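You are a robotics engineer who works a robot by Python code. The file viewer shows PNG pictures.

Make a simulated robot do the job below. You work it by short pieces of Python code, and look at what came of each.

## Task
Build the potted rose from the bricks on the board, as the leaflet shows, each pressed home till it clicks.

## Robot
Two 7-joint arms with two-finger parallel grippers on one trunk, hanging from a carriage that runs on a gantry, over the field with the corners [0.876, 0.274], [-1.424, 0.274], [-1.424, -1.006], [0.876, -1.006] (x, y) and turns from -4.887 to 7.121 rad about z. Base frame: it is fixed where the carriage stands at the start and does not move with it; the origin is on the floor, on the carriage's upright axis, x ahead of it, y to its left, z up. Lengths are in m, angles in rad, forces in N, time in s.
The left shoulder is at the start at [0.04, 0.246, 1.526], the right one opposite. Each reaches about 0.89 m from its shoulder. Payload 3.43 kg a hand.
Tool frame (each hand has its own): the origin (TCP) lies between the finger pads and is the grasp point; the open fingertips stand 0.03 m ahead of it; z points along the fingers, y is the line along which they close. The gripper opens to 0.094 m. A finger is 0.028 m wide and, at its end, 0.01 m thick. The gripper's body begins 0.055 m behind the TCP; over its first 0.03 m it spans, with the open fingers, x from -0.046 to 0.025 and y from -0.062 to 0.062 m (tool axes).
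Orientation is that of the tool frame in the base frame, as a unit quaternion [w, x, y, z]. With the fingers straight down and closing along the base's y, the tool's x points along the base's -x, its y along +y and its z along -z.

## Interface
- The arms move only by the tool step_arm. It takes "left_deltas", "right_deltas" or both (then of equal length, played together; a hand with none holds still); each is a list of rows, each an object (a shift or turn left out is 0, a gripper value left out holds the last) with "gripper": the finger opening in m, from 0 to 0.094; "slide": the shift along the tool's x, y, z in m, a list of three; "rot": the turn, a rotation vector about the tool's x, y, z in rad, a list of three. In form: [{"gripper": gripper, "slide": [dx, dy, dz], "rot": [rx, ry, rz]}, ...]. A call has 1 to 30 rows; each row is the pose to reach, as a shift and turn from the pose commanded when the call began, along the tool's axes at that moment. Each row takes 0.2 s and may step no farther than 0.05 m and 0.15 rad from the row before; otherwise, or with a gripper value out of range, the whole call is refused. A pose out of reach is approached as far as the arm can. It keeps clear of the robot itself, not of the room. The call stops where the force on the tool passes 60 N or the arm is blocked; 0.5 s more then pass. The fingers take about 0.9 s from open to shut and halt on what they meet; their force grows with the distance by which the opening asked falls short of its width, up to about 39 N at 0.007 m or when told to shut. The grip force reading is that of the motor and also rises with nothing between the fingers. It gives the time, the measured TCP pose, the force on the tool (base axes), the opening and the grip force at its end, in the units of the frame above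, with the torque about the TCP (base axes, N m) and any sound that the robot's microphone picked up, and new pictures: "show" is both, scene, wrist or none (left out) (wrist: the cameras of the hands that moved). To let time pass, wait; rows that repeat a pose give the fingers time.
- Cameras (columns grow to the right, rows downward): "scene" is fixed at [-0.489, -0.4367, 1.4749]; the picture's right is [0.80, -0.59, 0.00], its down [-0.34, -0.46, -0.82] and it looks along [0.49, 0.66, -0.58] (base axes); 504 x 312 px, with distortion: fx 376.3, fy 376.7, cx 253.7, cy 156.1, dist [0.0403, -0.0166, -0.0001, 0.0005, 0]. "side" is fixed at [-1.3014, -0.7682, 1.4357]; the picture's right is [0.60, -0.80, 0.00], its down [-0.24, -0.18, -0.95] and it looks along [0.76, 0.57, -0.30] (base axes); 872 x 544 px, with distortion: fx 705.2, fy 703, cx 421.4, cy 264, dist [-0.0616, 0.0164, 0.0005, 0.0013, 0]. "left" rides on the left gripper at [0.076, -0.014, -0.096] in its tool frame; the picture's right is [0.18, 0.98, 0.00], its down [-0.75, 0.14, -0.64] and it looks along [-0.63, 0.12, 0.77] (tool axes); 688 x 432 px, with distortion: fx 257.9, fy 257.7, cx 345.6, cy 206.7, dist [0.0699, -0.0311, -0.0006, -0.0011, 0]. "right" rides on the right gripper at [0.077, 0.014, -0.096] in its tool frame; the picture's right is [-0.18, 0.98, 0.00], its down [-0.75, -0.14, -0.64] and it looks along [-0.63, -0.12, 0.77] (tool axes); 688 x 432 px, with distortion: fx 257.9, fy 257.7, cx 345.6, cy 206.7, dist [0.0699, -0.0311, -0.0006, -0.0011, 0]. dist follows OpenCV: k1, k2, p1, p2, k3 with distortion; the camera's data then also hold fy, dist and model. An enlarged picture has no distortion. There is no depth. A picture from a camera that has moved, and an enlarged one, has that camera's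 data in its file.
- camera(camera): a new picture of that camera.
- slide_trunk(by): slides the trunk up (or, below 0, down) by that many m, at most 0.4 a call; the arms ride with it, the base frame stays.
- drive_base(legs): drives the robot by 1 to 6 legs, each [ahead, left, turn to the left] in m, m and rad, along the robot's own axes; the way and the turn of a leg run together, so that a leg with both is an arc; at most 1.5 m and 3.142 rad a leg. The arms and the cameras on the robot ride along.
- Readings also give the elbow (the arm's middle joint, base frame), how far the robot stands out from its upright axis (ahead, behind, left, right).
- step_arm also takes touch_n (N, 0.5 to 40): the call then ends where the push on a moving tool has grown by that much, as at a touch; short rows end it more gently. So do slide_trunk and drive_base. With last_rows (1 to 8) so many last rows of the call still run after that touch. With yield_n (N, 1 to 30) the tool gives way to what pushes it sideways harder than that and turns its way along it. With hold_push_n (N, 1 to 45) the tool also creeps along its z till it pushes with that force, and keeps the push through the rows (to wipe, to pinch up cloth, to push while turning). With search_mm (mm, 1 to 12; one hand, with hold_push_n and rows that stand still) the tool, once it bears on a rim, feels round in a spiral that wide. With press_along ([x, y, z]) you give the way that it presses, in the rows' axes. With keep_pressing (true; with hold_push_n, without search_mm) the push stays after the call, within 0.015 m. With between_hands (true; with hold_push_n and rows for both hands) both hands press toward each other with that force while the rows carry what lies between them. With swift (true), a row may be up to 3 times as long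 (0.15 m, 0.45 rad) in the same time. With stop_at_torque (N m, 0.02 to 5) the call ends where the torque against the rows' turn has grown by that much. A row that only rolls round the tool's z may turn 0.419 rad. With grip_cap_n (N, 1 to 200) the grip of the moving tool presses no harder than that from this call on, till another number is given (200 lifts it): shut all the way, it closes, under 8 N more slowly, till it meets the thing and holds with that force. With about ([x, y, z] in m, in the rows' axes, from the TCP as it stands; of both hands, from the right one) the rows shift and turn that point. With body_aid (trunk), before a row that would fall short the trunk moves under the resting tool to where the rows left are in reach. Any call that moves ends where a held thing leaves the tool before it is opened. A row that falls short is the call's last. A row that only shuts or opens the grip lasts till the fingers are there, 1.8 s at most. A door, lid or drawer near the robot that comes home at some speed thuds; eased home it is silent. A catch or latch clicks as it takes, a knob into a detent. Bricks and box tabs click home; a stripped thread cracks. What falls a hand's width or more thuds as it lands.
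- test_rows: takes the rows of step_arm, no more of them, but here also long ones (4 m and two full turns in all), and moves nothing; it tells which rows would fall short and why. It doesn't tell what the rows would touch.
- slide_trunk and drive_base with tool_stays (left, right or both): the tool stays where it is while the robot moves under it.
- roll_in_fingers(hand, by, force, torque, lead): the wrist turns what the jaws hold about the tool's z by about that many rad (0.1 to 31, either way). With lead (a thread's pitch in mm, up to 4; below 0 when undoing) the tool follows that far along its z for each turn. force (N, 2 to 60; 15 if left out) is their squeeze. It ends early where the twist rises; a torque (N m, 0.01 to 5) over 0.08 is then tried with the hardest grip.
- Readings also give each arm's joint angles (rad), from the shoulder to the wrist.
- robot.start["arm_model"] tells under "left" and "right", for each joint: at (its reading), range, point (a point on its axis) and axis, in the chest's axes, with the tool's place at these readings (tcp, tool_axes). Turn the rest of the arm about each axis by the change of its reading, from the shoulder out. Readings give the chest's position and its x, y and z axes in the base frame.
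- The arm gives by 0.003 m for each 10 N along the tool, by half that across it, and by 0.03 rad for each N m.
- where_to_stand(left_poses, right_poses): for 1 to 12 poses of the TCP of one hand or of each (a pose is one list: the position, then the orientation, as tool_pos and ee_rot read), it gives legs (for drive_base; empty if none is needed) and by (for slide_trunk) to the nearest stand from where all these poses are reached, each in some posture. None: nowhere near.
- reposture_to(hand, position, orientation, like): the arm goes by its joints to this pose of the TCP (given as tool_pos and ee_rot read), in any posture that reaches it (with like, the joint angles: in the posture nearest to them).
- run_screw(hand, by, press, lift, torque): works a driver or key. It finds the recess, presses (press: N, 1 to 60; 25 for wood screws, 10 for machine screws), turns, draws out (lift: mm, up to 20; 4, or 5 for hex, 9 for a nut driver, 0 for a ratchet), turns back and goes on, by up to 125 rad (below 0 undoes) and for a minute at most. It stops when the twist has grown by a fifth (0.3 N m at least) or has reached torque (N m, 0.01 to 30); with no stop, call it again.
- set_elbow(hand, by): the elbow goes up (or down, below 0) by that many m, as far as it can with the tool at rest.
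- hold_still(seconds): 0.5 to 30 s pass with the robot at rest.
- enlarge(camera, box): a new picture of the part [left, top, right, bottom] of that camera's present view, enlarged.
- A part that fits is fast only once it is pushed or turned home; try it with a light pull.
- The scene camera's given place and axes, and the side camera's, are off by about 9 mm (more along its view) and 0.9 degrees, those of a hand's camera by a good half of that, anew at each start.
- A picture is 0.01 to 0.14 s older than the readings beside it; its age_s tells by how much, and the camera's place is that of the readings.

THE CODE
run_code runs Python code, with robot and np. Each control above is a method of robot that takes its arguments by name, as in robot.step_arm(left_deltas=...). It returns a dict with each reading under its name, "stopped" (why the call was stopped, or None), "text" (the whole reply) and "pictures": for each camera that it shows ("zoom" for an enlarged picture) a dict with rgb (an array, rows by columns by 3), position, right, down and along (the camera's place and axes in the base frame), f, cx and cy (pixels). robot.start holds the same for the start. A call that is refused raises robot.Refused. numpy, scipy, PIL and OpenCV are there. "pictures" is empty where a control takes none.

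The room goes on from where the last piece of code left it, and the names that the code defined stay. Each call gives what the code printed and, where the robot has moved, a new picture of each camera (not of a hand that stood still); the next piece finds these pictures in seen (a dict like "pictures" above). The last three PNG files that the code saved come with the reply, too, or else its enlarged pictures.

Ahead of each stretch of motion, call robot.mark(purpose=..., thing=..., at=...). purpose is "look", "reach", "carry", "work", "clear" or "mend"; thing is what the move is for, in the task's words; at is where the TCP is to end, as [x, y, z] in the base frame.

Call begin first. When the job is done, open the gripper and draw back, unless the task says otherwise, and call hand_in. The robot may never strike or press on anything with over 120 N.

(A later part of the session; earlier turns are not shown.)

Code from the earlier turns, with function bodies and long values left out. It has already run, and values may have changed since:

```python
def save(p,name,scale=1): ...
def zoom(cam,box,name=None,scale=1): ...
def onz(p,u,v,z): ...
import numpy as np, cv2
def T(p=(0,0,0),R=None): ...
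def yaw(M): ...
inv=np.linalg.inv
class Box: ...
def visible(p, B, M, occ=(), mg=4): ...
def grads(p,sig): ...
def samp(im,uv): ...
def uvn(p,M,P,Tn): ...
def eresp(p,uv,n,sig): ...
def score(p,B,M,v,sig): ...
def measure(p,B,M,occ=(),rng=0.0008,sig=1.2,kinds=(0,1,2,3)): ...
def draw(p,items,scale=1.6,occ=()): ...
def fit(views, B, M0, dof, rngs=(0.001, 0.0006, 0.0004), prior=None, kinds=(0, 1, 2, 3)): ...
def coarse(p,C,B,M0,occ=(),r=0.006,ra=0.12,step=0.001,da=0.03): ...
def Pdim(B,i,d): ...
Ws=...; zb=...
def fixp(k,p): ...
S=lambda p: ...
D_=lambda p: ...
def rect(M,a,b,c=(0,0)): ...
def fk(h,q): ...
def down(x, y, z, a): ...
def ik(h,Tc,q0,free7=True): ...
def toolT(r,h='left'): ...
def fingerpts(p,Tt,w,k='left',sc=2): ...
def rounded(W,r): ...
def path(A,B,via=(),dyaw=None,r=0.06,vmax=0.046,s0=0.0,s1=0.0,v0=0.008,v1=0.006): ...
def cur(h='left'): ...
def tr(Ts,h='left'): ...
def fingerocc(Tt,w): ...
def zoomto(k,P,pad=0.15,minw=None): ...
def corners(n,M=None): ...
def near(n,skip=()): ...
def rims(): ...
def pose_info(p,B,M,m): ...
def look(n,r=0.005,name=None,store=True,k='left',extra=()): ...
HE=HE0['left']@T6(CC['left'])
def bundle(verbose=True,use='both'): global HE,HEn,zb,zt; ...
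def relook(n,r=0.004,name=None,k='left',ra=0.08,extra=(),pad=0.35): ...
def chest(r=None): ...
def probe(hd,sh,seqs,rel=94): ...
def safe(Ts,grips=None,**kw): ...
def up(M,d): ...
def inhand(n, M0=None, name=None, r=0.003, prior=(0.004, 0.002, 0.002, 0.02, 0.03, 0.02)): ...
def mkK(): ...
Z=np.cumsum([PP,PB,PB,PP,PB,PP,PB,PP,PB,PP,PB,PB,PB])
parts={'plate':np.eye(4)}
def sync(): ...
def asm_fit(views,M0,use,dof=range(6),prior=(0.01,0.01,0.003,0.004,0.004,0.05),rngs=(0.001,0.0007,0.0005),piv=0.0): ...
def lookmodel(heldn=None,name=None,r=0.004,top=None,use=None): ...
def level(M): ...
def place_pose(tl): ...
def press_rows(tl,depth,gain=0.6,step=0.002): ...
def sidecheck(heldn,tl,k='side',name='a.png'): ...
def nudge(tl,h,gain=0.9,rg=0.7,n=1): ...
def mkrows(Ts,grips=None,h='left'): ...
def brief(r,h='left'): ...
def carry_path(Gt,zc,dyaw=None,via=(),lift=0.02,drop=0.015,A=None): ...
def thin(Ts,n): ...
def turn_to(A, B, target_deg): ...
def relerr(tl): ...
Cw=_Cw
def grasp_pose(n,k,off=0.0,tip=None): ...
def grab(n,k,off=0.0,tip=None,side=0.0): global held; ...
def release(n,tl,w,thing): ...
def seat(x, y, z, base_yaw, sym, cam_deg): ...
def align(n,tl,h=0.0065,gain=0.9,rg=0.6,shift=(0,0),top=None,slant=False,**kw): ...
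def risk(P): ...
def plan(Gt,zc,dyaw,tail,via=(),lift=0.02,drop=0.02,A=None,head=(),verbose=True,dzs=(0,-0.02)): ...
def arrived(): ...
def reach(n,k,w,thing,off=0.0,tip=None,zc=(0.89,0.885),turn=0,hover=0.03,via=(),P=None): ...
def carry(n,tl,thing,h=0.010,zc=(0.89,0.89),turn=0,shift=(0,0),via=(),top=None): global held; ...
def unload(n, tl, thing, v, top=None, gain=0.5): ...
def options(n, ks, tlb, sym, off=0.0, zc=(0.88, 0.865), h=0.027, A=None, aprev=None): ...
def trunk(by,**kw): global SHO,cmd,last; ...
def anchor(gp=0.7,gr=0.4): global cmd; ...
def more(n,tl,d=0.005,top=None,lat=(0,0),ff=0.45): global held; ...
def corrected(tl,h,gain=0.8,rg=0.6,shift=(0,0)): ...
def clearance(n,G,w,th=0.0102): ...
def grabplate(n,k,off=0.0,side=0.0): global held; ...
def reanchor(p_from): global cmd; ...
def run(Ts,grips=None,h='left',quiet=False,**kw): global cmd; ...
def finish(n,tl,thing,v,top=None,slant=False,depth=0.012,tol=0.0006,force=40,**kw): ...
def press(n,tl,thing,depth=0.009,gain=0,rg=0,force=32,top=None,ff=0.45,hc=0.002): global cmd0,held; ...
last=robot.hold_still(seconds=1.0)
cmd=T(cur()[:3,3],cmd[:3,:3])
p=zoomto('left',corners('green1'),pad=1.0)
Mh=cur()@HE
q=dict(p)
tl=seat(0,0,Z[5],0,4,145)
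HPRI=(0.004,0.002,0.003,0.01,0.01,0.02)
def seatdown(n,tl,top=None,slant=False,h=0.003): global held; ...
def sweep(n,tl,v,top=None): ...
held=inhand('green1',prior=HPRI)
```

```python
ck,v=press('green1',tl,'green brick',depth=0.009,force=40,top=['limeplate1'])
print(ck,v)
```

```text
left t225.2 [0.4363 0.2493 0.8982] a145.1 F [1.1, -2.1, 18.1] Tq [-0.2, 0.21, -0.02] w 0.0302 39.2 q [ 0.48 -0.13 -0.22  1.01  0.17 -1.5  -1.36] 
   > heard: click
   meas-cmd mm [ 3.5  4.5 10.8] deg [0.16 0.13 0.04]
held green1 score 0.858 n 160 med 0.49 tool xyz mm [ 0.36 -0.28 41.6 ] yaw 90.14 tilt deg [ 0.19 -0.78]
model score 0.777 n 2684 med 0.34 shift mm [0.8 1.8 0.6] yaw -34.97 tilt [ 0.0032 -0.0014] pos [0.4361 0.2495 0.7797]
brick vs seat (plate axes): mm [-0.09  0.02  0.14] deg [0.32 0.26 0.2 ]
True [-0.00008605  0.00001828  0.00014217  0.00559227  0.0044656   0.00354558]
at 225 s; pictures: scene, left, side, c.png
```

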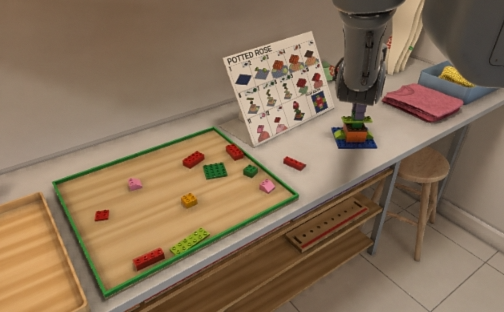

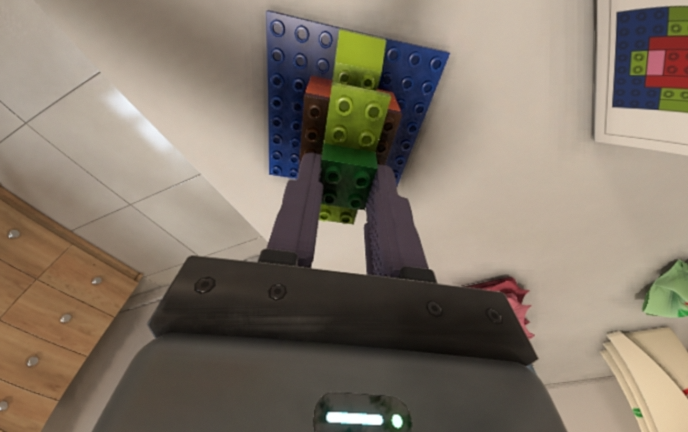

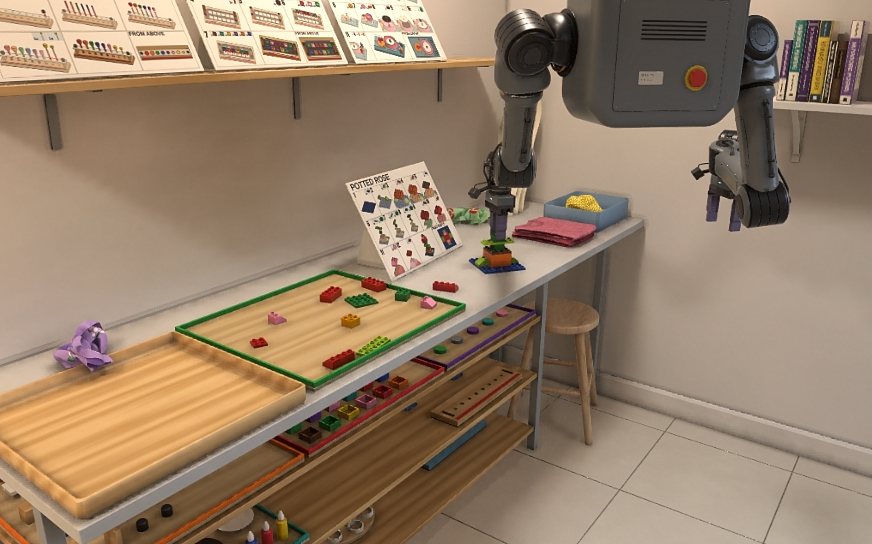

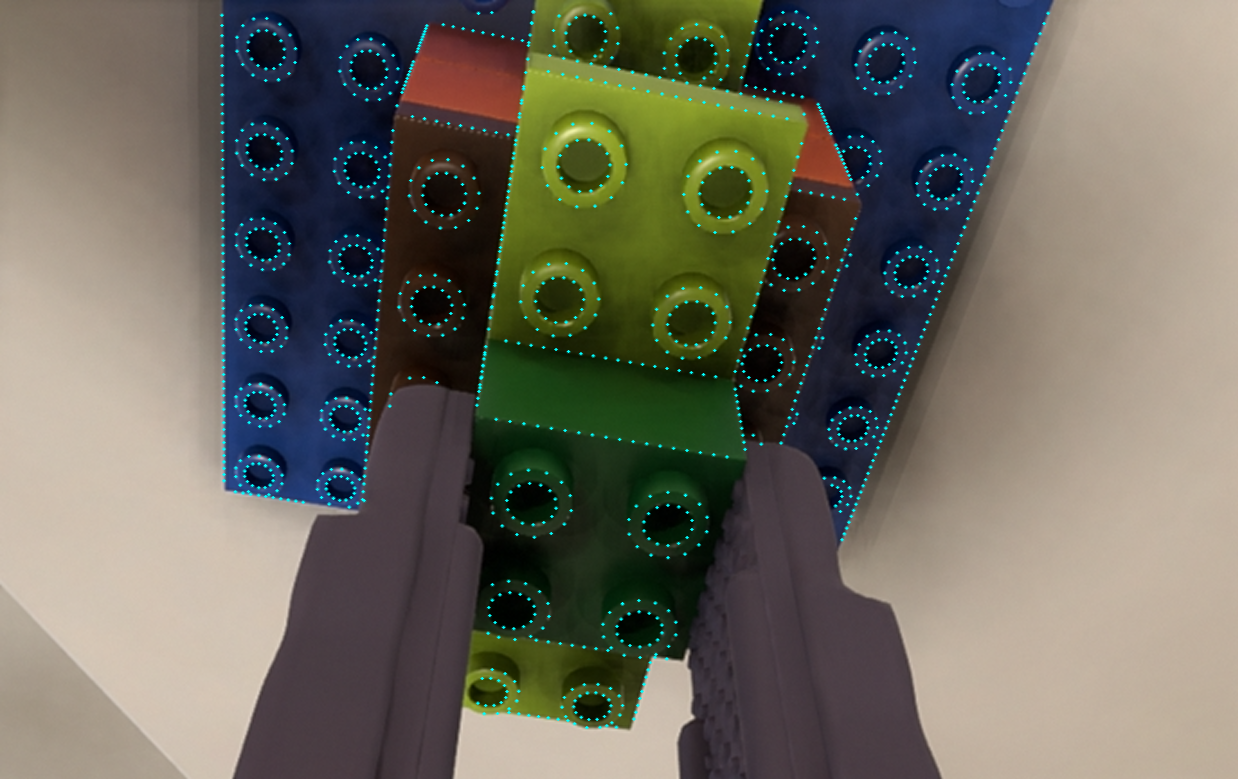

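```python
release('green1',tl,0.046,'green brick');anchor(0.7,0)
import inspect
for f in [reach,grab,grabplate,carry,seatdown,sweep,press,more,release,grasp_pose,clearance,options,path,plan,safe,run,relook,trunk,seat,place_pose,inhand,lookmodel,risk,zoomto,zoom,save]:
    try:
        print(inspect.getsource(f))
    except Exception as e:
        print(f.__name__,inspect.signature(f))
print(parts)
print({k:(np.round(v[:3,3],4).tolist()) for k,v in Ws.items()})
```

```text
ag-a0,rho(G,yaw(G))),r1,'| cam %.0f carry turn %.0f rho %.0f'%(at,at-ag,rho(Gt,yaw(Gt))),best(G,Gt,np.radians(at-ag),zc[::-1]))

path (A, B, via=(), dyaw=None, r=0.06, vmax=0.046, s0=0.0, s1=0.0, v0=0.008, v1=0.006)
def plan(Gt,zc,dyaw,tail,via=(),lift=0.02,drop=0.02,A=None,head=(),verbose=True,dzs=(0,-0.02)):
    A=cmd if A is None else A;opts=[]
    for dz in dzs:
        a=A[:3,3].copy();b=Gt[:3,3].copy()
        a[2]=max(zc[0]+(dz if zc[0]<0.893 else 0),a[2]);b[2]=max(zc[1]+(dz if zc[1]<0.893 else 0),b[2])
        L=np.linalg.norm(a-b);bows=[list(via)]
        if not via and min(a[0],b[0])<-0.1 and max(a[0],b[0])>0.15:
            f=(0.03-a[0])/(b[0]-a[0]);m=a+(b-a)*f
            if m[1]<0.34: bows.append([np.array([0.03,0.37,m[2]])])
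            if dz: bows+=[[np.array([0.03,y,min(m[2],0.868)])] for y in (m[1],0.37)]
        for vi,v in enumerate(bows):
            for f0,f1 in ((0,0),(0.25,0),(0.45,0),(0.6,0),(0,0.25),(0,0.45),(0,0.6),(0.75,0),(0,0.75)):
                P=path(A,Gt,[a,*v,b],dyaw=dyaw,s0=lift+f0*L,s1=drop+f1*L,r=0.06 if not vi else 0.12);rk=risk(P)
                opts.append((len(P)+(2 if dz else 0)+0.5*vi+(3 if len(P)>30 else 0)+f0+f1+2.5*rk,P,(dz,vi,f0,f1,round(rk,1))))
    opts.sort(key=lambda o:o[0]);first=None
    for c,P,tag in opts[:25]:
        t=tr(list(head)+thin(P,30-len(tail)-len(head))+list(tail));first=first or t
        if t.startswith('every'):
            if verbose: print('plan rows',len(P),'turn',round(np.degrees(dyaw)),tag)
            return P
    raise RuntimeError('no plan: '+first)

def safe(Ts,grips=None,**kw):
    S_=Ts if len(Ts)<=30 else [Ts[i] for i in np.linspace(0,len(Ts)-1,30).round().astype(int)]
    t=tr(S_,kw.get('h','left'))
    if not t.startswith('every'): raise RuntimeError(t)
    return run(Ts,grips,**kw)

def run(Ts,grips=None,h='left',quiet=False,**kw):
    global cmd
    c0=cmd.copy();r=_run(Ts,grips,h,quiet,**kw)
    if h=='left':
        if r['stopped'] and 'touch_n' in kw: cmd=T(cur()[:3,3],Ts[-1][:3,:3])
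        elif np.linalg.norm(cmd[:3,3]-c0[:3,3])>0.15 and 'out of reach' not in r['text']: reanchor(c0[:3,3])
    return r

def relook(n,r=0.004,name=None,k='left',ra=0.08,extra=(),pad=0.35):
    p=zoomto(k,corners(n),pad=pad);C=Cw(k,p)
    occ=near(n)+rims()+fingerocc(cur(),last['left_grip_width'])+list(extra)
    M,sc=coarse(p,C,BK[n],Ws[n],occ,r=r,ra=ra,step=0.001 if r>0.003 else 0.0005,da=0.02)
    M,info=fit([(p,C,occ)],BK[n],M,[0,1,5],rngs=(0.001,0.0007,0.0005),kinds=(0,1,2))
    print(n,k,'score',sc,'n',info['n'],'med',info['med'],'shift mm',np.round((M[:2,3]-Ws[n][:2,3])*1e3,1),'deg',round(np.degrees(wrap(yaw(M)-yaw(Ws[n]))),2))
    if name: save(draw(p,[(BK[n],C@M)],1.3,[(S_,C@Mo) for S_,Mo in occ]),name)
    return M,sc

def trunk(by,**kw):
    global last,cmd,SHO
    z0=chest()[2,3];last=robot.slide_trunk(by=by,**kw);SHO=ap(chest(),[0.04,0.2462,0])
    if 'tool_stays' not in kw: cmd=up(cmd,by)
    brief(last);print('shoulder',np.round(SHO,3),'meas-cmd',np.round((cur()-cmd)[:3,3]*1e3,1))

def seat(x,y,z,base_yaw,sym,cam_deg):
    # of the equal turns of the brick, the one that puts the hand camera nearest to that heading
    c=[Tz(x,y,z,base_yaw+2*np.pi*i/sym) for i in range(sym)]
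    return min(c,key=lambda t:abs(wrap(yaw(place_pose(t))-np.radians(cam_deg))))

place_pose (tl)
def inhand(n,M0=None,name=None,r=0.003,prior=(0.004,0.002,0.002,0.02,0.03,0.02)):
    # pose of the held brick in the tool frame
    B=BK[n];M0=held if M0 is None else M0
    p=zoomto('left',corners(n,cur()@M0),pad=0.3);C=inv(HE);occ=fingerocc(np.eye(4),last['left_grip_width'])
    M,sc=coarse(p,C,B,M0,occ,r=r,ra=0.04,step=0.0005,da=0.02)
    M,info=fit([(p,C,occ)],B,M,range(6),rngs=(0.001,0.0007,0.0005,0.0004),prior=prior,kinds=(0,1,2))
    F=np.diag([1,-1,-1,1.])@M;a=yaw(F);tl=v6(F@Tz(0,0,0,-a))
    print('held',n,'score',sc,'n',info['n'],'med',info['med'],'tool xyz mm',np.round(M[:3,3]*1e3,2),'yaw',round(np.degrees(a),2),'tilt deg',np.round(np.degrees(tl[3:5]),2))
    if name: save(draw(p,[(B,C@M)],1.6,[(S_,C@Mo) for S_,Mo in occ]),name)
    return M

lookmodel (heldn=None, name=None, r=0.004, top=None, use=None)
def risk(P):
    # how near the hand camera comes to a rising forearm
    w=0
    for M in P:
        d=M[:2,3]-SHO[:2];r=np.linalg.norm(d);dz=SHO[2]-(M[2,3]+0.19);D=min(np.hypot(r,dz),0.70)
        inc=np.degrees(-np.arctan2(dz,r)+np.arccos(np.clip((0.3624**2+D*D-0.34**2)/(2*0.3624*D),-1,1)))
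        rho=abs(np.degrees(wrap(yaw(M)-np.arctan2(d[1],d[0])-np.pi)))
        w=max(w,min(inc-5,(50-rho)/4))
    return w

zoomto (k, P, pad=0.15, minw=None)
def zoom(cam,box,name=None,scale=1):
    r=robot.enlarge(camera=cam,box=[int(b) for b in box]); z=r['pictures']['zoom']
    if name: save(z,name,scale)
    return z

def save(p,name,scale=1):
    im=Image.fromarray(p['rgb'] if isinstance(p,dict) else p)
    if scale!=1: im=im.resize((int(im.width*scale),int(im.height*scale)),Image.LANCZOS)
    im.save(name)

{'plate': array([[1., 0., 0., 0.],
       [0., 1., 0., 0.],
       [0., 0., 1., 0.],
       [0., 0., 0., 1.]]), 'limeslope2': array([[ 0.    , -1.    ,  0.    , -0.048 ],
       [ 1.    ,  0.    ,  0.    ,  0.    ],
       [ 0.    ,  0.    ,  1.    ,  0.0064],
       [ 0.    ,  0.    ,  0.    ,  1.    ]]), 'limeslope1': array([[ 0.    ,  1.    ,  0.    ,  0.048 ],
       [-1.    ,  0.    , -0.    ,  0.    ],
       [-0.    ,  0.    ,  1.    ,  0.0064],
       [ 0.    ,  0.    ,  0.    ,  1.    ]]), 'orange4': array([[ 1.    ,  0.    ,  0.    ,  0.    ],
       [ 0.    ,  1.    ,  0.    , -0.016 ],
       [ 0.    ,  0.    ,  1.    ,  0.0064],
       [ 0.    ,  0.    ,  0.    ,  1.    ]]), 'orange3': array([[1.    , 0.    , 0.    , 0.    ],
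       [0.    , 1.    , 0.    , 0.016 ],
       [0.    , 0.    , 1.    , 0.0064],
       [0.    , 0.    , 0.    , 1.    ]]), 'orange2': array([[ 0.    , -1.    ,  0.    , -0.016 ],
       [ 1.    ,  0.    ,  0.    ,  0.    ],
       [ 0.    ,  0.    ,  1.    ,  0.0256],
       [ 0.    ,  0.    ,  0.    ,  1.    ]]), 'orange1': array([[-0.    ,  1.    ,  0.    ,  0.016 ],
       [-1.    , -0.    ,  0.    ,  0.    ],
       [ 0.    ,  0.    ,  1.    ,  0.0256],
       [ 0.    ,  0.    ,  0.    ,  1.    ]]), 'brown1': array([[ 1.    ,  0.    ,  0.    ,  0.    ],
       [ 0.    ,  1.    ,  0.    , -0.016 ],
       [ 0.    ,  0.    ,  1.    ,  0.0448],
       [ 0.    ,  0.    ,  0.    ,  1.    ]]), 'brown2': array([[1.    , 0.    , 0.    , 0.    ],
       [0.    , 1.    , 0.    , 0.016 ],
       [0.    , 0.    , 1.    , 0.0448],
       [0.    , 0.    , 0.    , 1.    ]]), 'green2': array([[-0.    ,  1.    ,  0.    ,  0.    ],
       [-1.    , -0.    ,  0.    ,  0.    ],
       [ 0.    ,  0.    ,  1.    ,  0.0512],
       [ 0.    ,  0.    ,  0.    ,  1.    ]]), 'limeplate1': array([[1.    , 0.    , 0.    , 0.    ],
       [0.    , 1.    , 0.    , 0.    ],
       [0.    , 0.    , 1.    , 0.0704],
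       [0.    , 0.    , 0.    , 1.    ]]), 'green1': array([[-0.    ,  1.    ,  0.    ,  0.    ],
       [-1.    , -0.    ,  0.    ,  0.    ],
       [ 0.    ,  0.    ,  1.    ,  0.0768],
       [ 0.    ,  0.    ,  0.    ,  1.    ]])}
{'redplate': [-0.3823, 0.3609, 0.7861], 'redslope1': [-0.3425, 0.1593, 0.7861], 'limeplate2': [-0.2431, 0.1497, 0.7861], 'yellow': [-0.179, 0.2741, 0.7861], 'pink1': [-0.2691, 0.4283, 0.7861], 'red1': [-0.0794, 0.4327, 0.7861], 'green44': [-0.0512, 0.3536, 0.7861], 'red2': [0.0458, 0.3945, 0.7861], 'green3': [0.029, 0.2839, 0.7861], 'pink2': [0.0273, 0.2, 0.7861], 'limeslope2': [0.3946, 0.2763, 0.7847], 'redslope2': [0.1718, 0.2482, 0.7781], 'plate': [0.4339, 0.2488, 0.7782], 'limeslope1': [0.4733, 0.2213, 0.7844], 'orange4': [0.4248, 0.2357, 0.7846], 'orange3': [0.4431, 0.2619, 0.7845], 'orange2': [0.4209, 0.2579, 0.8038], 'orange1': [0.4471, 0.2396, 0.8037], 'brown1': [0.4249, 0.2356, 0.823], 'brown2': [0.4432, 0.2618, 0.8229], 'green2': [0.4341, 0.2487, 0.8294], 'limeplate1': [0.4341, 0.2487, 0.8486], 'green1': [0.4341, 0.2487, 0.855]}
at 226 s; pictures: scene, left, side, 540_zoom.png
```

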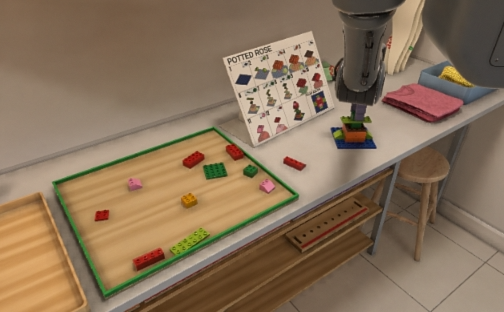

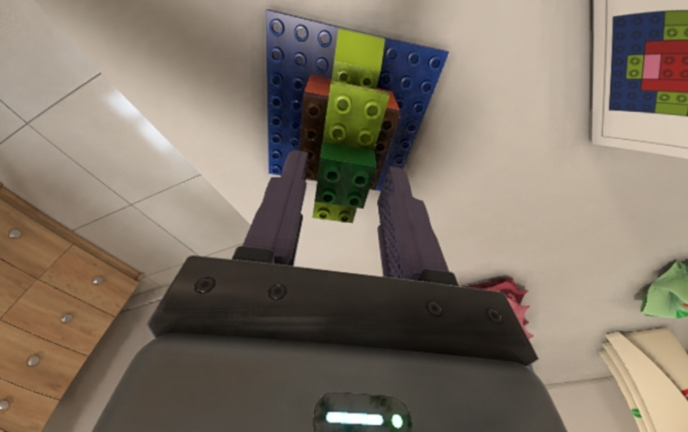

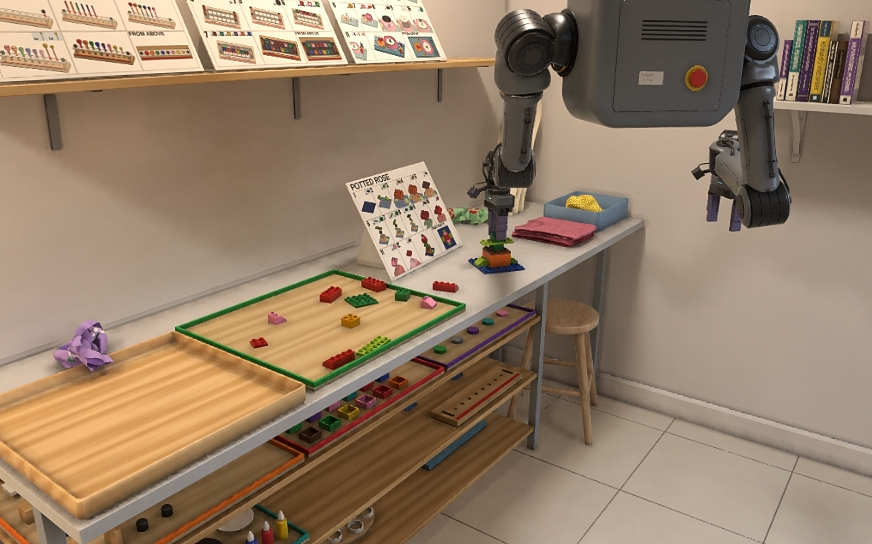

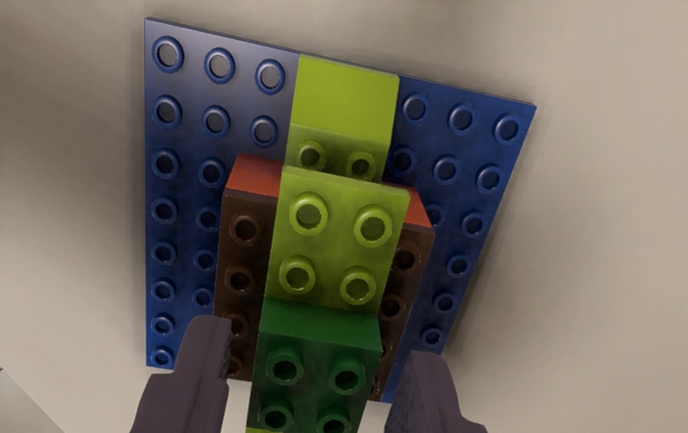

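```python
n='limeplate2'
print(np.degrees(yaw(Ws[n])))
for off in (-0.039,-0.045,-0.048):
    print(off,clearance(n,grasp_pose(n,2,off),0.036))
ztop=Ws['plate'][2,3]+Z[6]+0.0045
print('model top',ztop,'tcp',cmd[:3,3])
reach(n,2,0.039,'lime plate',off=-0.045,zc=(0.93,0.87),turn=45)
```

```text
10.198639278169148
-0.039 {'rim': np.float64(0.9)}
-0.045 {'rim': np.float64(1.9)}
-0.048 {'rim': np.float64(2.4)}
model top 0.8786567924524257 tcp [0.43533913 0.2489809  0.89801   ]
plan rows 18 turn 45 (0, 0, 0, 0, 0)
left t231.1 [-0.1985  0.1575  0.8509] a-169.7 F [0.9, -0.8, 0.4] Tq [0.0, 0.03, -0.01] w 0.039 0.1 q [-0.03 -0.25  1.26  1.78  0.82 -1.51 -2.75] 
   meas-cmd mm [ 0.3 -0.1  3.8] deg [-0.12  0.1   0.13]
limeplate2 left score 0.829 n 454 med 0.26 shift mm [ 1.  -0.5] deg -0.2
at 231 s; pictures: scene, left, side, a.png
```

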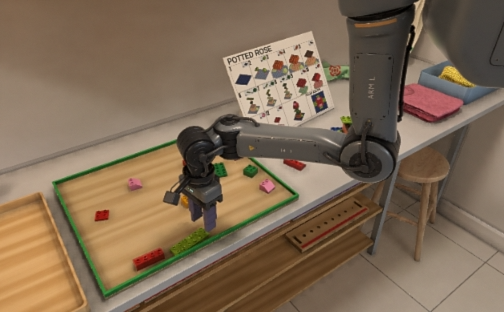

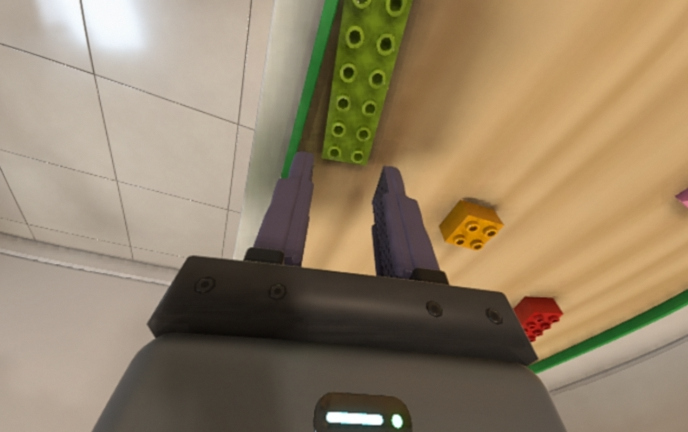

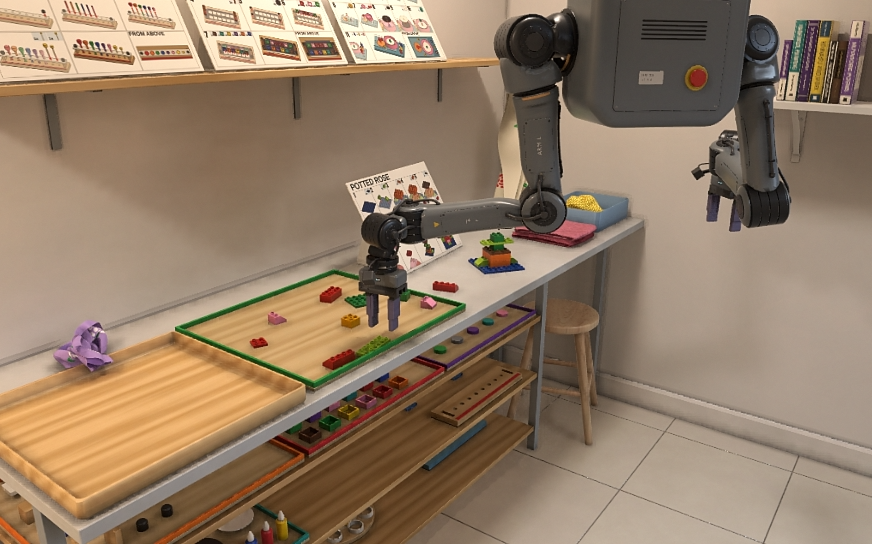

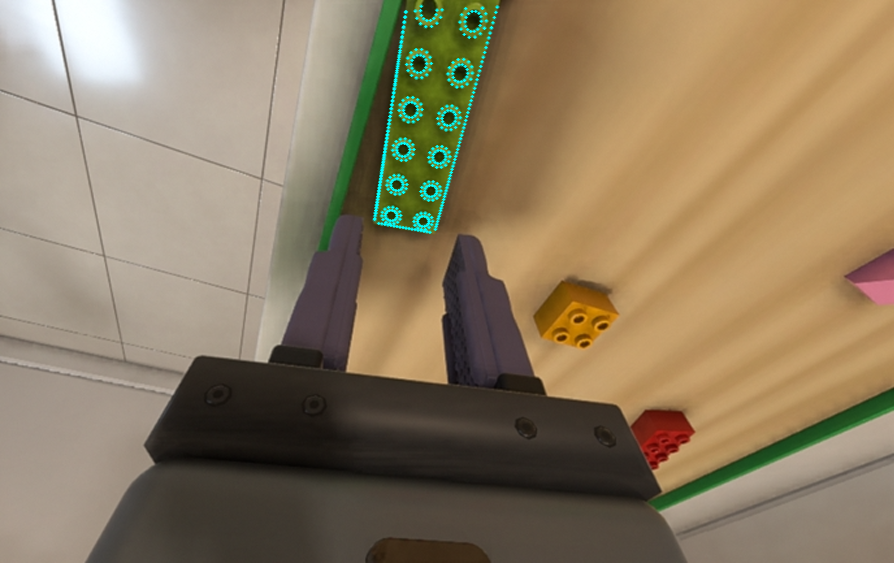

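```python
p=zoom('left',[270,0,420,200],'b.png',2);C=Cw('left',p)
print(p['rgb'].shape,p['f'],p['cx'],p['cy'])
rgb=p['rgb'].astype(int);g=(rgb[...,1]>rgb[...,0]*1.5)&(rgb[...,1]>30)&(rgb[...,2]>rgb[...,0]*0.75)
Ci=inv(C)
def bp(u,v,z):
    d=Ci[:3,:3]@np.array([(u-p['cx'])/p['f'],(v-p['cy'])/p['f'],1]);o=Ci[:3,3];return o+d*(z-o[2])/d[2]
for v in range(10,rgb.shape[0]-100,25):
    us=np.where(g[v])[0]
    if len(us)>3: print(v,us.min(),us.max(),np.round(bp(us.max()+0.5,v,0.7861),4),np.round(bp(us.min()-0.5,v,0.798),4))
print(np.round(corners(n)[:8],4))
```

```text
(433, 688, 3) 576.7 345.1 447.9
10 299 327 [-0.2725  0.1247  0.7861] [-0.2709  0.1191  0.798 ]
35 292 320 [-0.2675  0.1248  0.7861] [-0.2662  0.1191  0.798 ]
60 286 312 [-0.2622  0.1246  0.7861] [-0.2614  0.1192  0.798 ]
85 279 305 [-0.2567  0.1247  0.7861] [-0.2562  0.1191  0.798 ]
110 273 298 [-0.251   0.1247  0.7861] [-0.2509  0.1192  0.798 ]
135 266 291 [-0.2449  0.1248  0.7861] [-0.2453  0.1191  0.798 ]
160 260 284 [-0.2386  0.1248  0.7861] [-0.2394  0.1193  0.798 ]
185 253 276 [-0.2318  0.1247  0.7861] [-0.2332  0.1192  0.798 ]
210 246 269 [-0.2248  0.1247  0.7861] [-0.2266  0.1191  0.798 ]
235 240 262 [-0.2174  0.1248  0.7861] [-0.2197  0.1192  0.798 ]
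260 233 254 [-0.2094  0.1246  0.7861] [-0.2124  0.1191  0.798 ]
285 226 247 [-0.2011  0.1246  0.7861] [-0.2046  0.119   0.798 ]
310 220 240 [-0.1923  0.1247  0.7861] [-0.1965  0.1192  0.798 ]
[[-0.2864  0.1254  0.7861]
 [-0.1923  0.142   0.7861]
 [-0.2864  0.1254  0.7861]
 [-0.2918  0.1564  0.7861]
 [-0.1923  0.142   0.7861]
 [-0.1978  0.173   0.7861]
 [-0.2918  0.1564  0.7861]
 [-0.1978  0.173   0.7861]]
at 231 s; pictures: b.png
```

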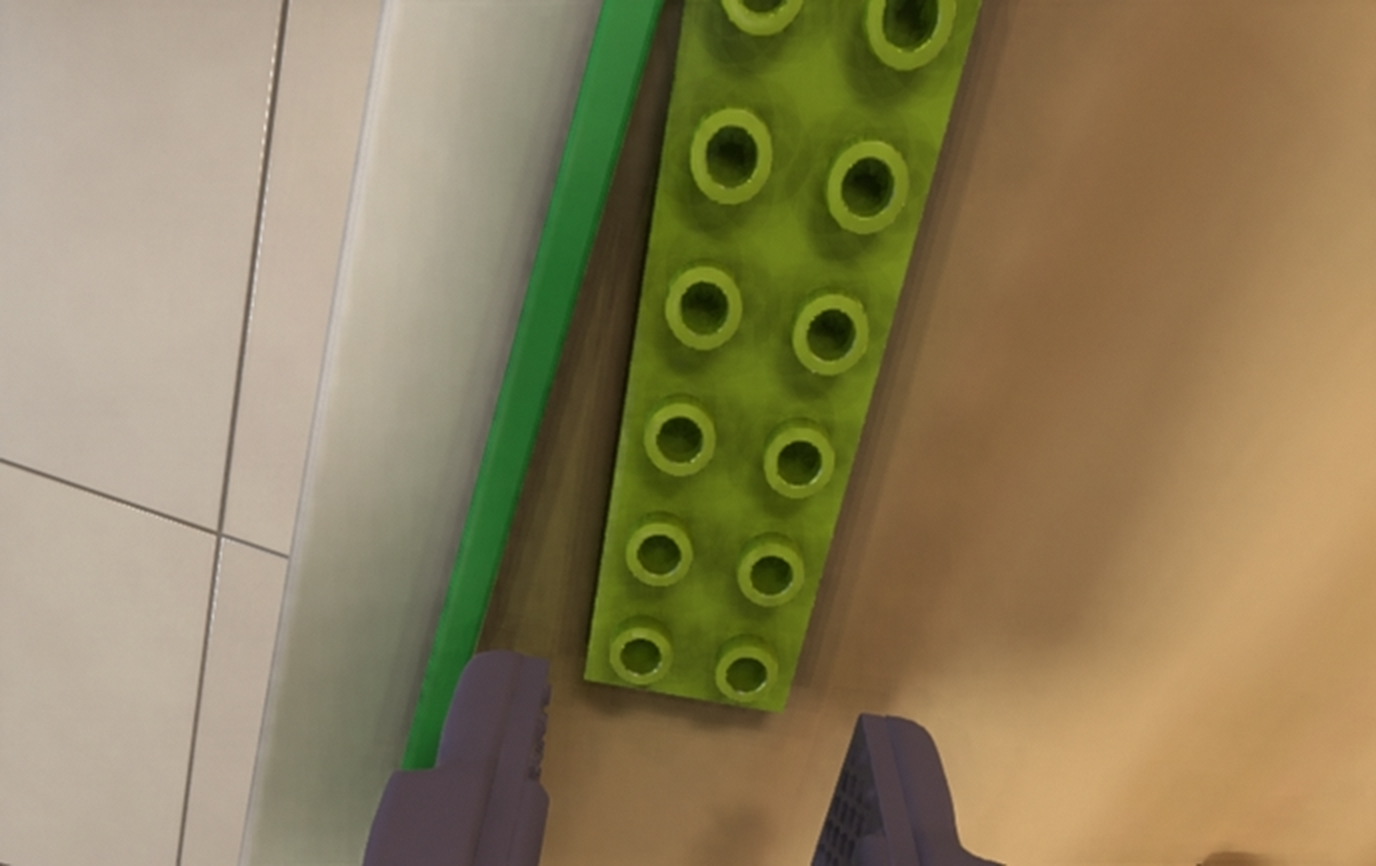

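```python
grabplate(n,2,off=-0.045,side=0.0015)
print(np.round(held[:3,3]*1e3,1), np.round((cur()-cmd)[:3,3]*1e3,1))
```

```text
left t233.4 [-0.1979  0.1581  0.8179] a-169.8 F [1.0, -0.1, 0.0] Tq [0.03, 0.02, -0.01] w 0.039 0.0 q [ 0.08 -0.25  1.4   1.67  0.78 -1.39 -2.84] STOP
   > stopped in row 6 (left hand): the force on the tool changed by as much as was asked; the commanded pose now lies on the row's line, as far along as the tool got
   meas-cmd mm [0. 0. 0.] deg [0. 0. 0.]
limeplate2 left score 0.856 n 457 med 0.25 shift mm [-0.7  0.6] deg 0.07
held limeplate2 score 0.882 n 437 med 0.25 tool xyz mm [45.66 -0.03 31.36] yaw 179.9 tilt deg [-0.29 -0.06]
grip 0.0309 39.2 [-0.1, -0.3, -0.4]
held limeplate2 score 0.893 n 419 med 0.25 tool xyz mm [45.67 -0.22 31.43] yaw 179.91 tilt deg [-0.18 -0.16]
[45.7 -0.2 31.4] [0.  0.1 0.1]
at 234 s; pictures: scene, left, side, 549_zoom.png, 550_zoom.png, 552_zoom.png
```

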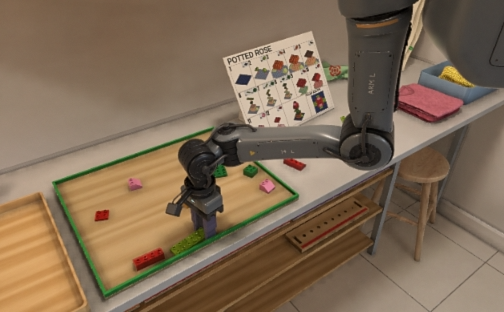

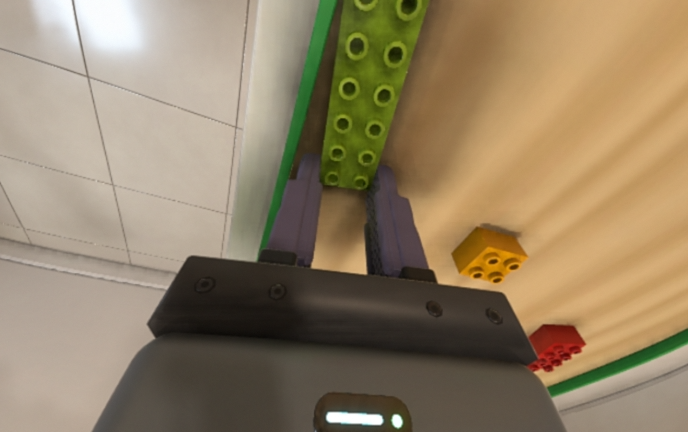

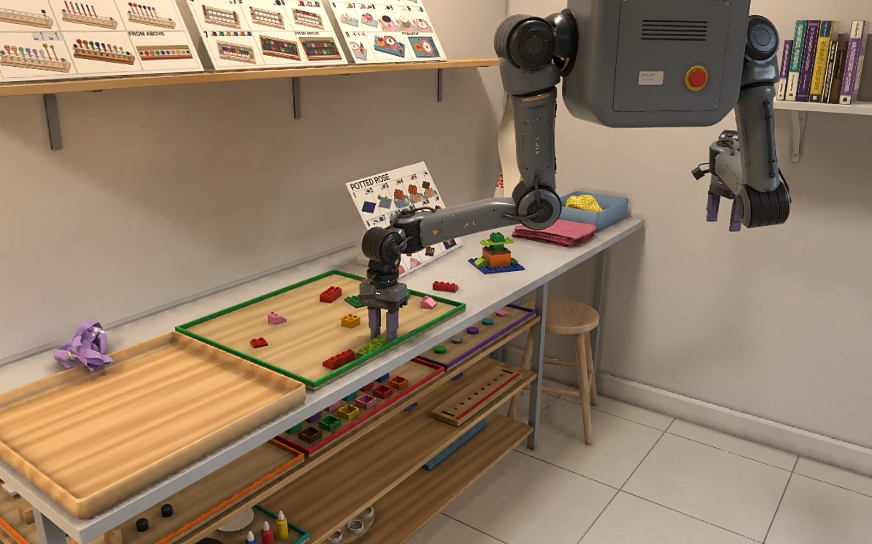

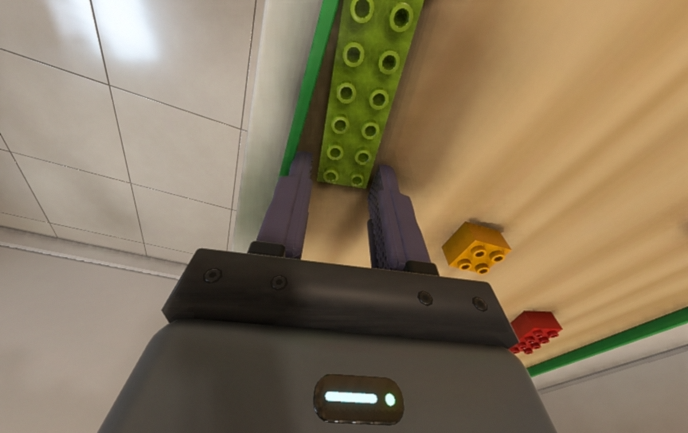

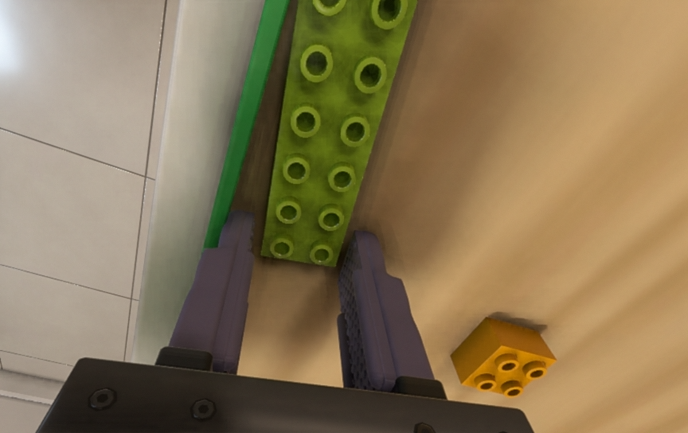

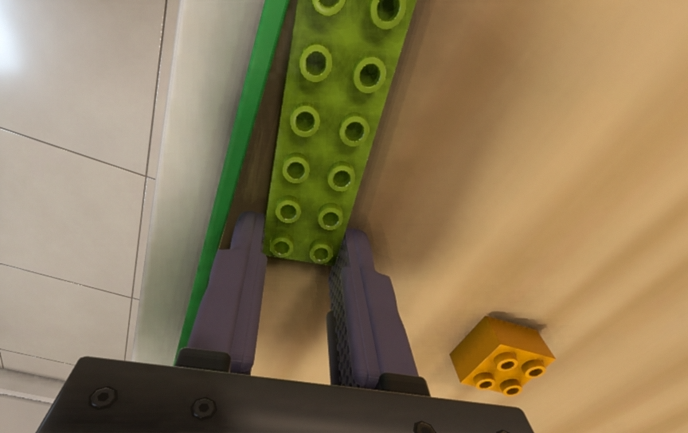

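```python
d=np.array([0.003,0.015,0.0015])
D=[T(d*np.array([f,f,1]))@cmd for f in (0.3,0.75,1)]
robot.mark(purpose='work',thing='lime plate (draw it off the rim)',at=D[-1][:3,3].tolist())
safe(D+[D[-1]],[None,None,None,0.042])
Ws[n]=level(cur()@held);Ws[n][2,3]=0.7861
M,sc=relook(n,0.004,'a.png',pad=0.6);Ws[n]=M
G=grasp_pose(n,2,0,tip=0.003);print(clearance(n,G,0.042),np.round((inv(cmd)@G)[:3,3]*1e3,1),np.round((inv(cur())@G)[:3,3]*1e3,1))
```

```text
left t235.4 [-0.1945  0.1728  0.82  ] a-169.8 F [0.3, -0.1, -0.1] Tq [0.02, -0.02, 0.05] w 0.0417 0.0 q [ 0.06 -0.23  1.35  1.66  0.7  -1.41 -2.7 ] 
   meas-cmd mm [ 0.4 -0.3  0.6] deg [ 0.12 -0.1   0.22]
limeplate2 left score 0.839 n 449 med 0.48 shift mm [0.4 0. ] deg -0.07
{'rim': np.float64(5.9)} [44.9 -0.7  0.3] [45.2 -0.2  0.8]
at 235 s; pictures: scene, left, side, a.png
```

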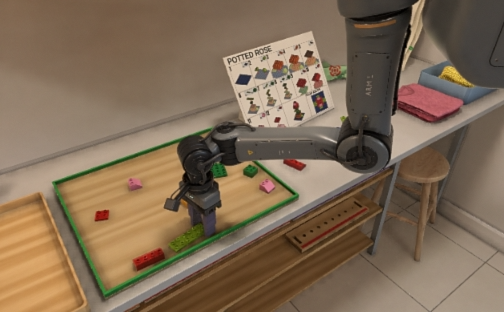

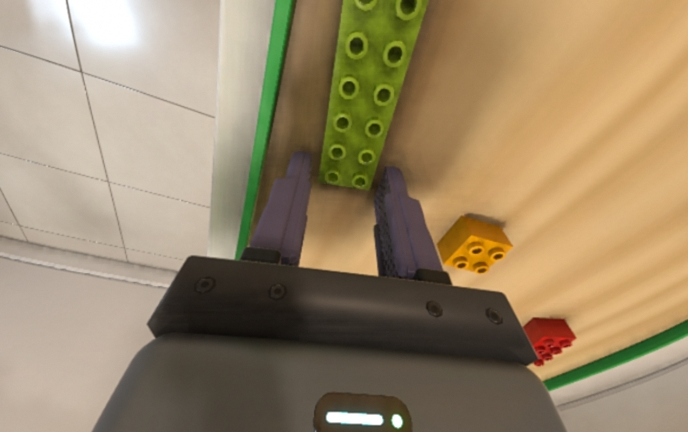

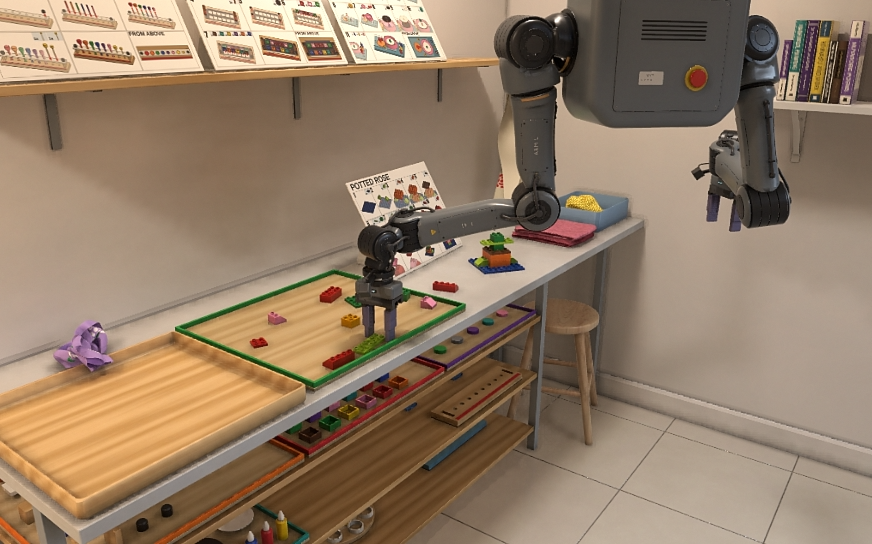

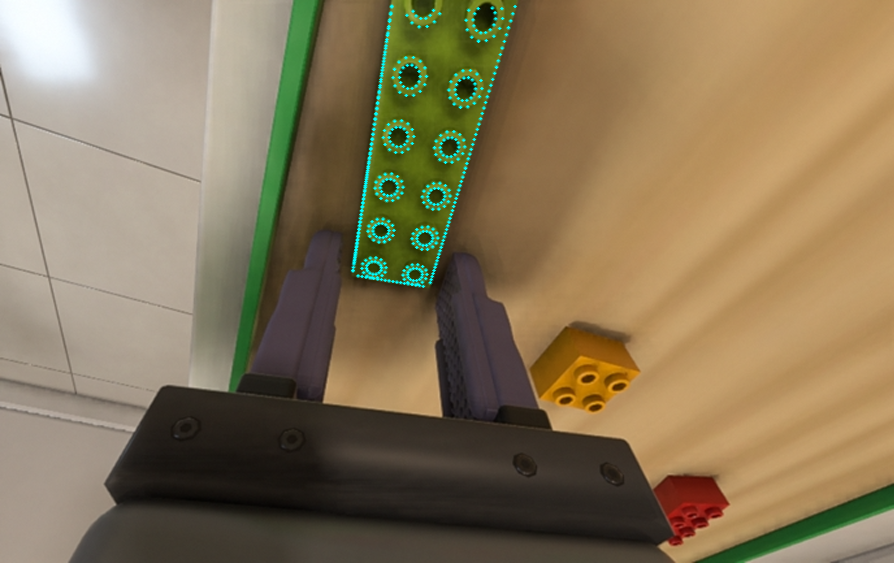

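```python
G=grasp_pose(n,2,0,tip=0.004)
robot.mark(purpose='reach',thing='lime plate',at=up(G,-0.003)[:3,3].tolist())
safe(path(cmd,G,[],v0=0.008,v1=0.005))
safe([up(G,-0.0015*i) for i in range(1,5)],touch_n=3)
M,sc=relook(n,0.003,pad=1.0);held=inv(cur())@M
held=inhand(n,prior=(0.004,0.004,0.002,0.005,0.005,0.02))
if sc<0.55 or held[2,3]>0.033: raise RuntimeError('fingers not down round the plate')
run([cmd],[0.0],quiet=True);print('grip',last['left_grip_width'],last['left_gripper_force'],last['left_wrist_force'])
held[1,3]=-0.0002;held=inhand(n,prior=HPRI)
tl=seat(0,0,Z[6],np.pi/2,2,235);print(np.degrees(yaw(place_pose(tl))),place_pose(tl)[:3,3])
```

```text
left t236.6 [-0.2376  0.1656  0.8196] a-169.8 F [-0.8, -0.2, -0.1] Tq [-0.01, -0.02, -0.02] w 0.0417 0.0 q [ 0.05 -0.18  1.47  1.62  0.5  -1.44 -2.62] 
   meas-cmd mm [ 1.3  1.  -0.5] deg [ 0.01 -0.11  0.16]
left t237.7 [-0.2388  0.1664  0.8175] a-169.8 F [-0.2, -0.3, 0.0] Tq [-0.01, -0.01, 0.01] w 0.042 0.1 q [ 0.05 -0.18  1.47  1.62  0.5  -1.44 -2.62] STOP
   > stopped in row 3 (left hand): the force on the tool changed by as much as was asked; the commanded pose now lies on the row's line, as far along as the tool got
   meas-cmd mm [0. 0. 0.] deg [0. 0. 0.]
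limeplate2 left score 0.831 n 479 med 0.25 shift mm [0.4 0.8] deg 0.04
held limeplate2 score 0.859 n 483 med 0.25 tool xyz mm [ 0.02 -0.96 31.26] yaw 179.92 tilt deg [ 0.08 -0.41]
grip 0.0308 39.2 [0.6, -0.5, 1.8]
held limeplate2 score 0.84 n 403 med 0.25 tool xyz mm [ 0.65 -0.29 31.29] yaw 179.9 tilt deg [ 0.12 -0.34]
-124.86305438191908 [0.43433175 0.24913127 0.90544571]
at 239 s; pictures: scene, left, side, 562_zoom.png, 563_zoom.png, 565_zoom.png
```

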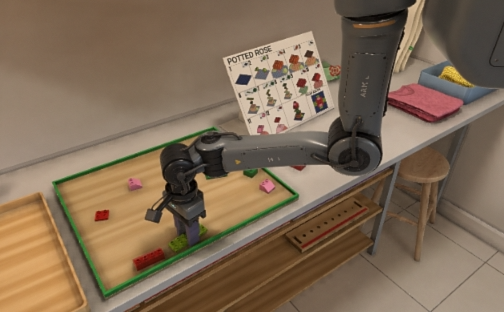

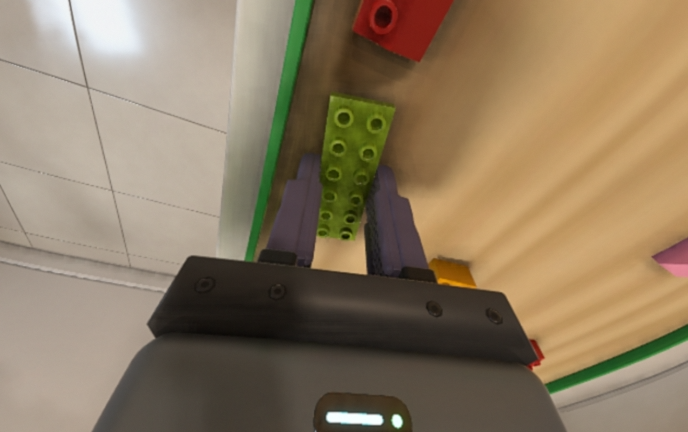

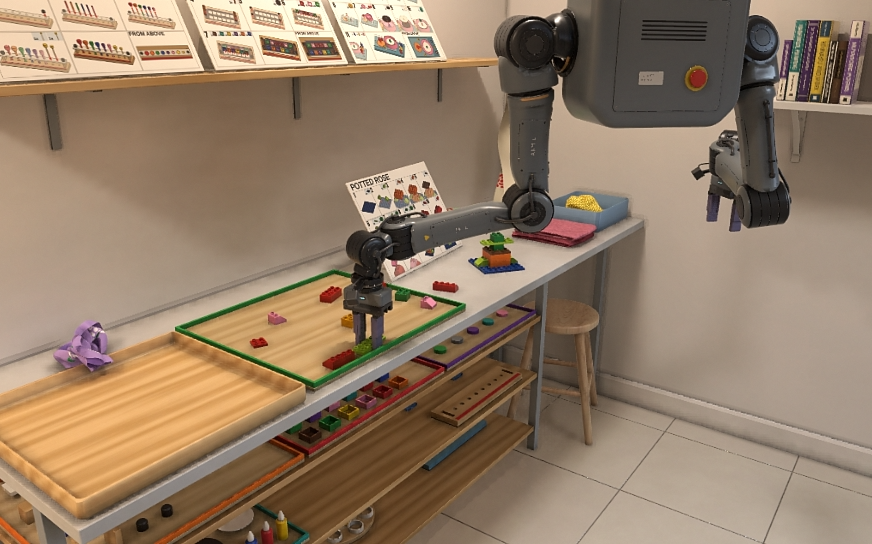

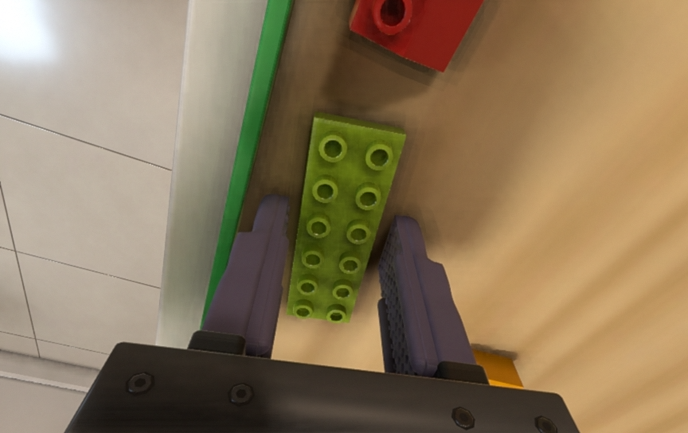

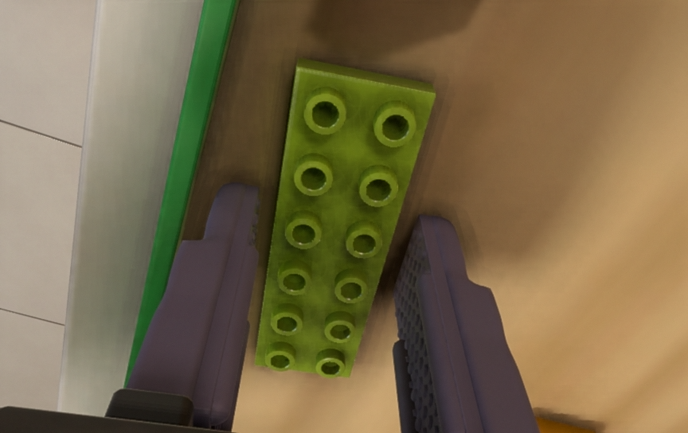

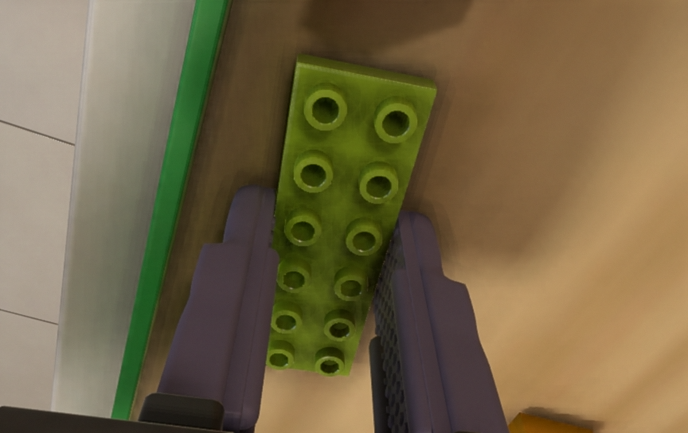

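```python
v=carry(n,tl,'lime plate',h=0.016,zc=(0.87,0.93),turn=45,top=['green1','limeplate1'])
```

```text
plan rows 19 turn 45 (0, 0, 0, 0, 0)
left t245.2 [0.4334 0.2465 0.9239] a-124.8 F [0.6, -0.1, -0.2] Tq [0.05, 0.01, -0.02] w 0.0308 39.0 q [ 1.11  0.16 -1.41  0.75 -1.27 -0.37  2.19] 
   meas-cmd mm [-0.6 -2.8  2.5] deg [0.21 0.01 0.04]
held limeplate2 score 0.872 n 410 med 0.25 tool xyz mm [ 0.66 -0.3  31.3 ] yaw 179.9 tilt deg [ 0.26 -0.4 ]
model score 0.678 n 1816 med 0.4 shift mm [ 0.1 -0.5 -0.1] yaw -35.02 tilt [0.0014 0.0001] pos [0.434  0.2483 0.778 ]
brick vs seat (plate axes): mm [ 0.56 -2.29 18.55] deg [ 0.17 -0.08  0.11]
at 245 s; pictures: scene, left, side, c.png
```

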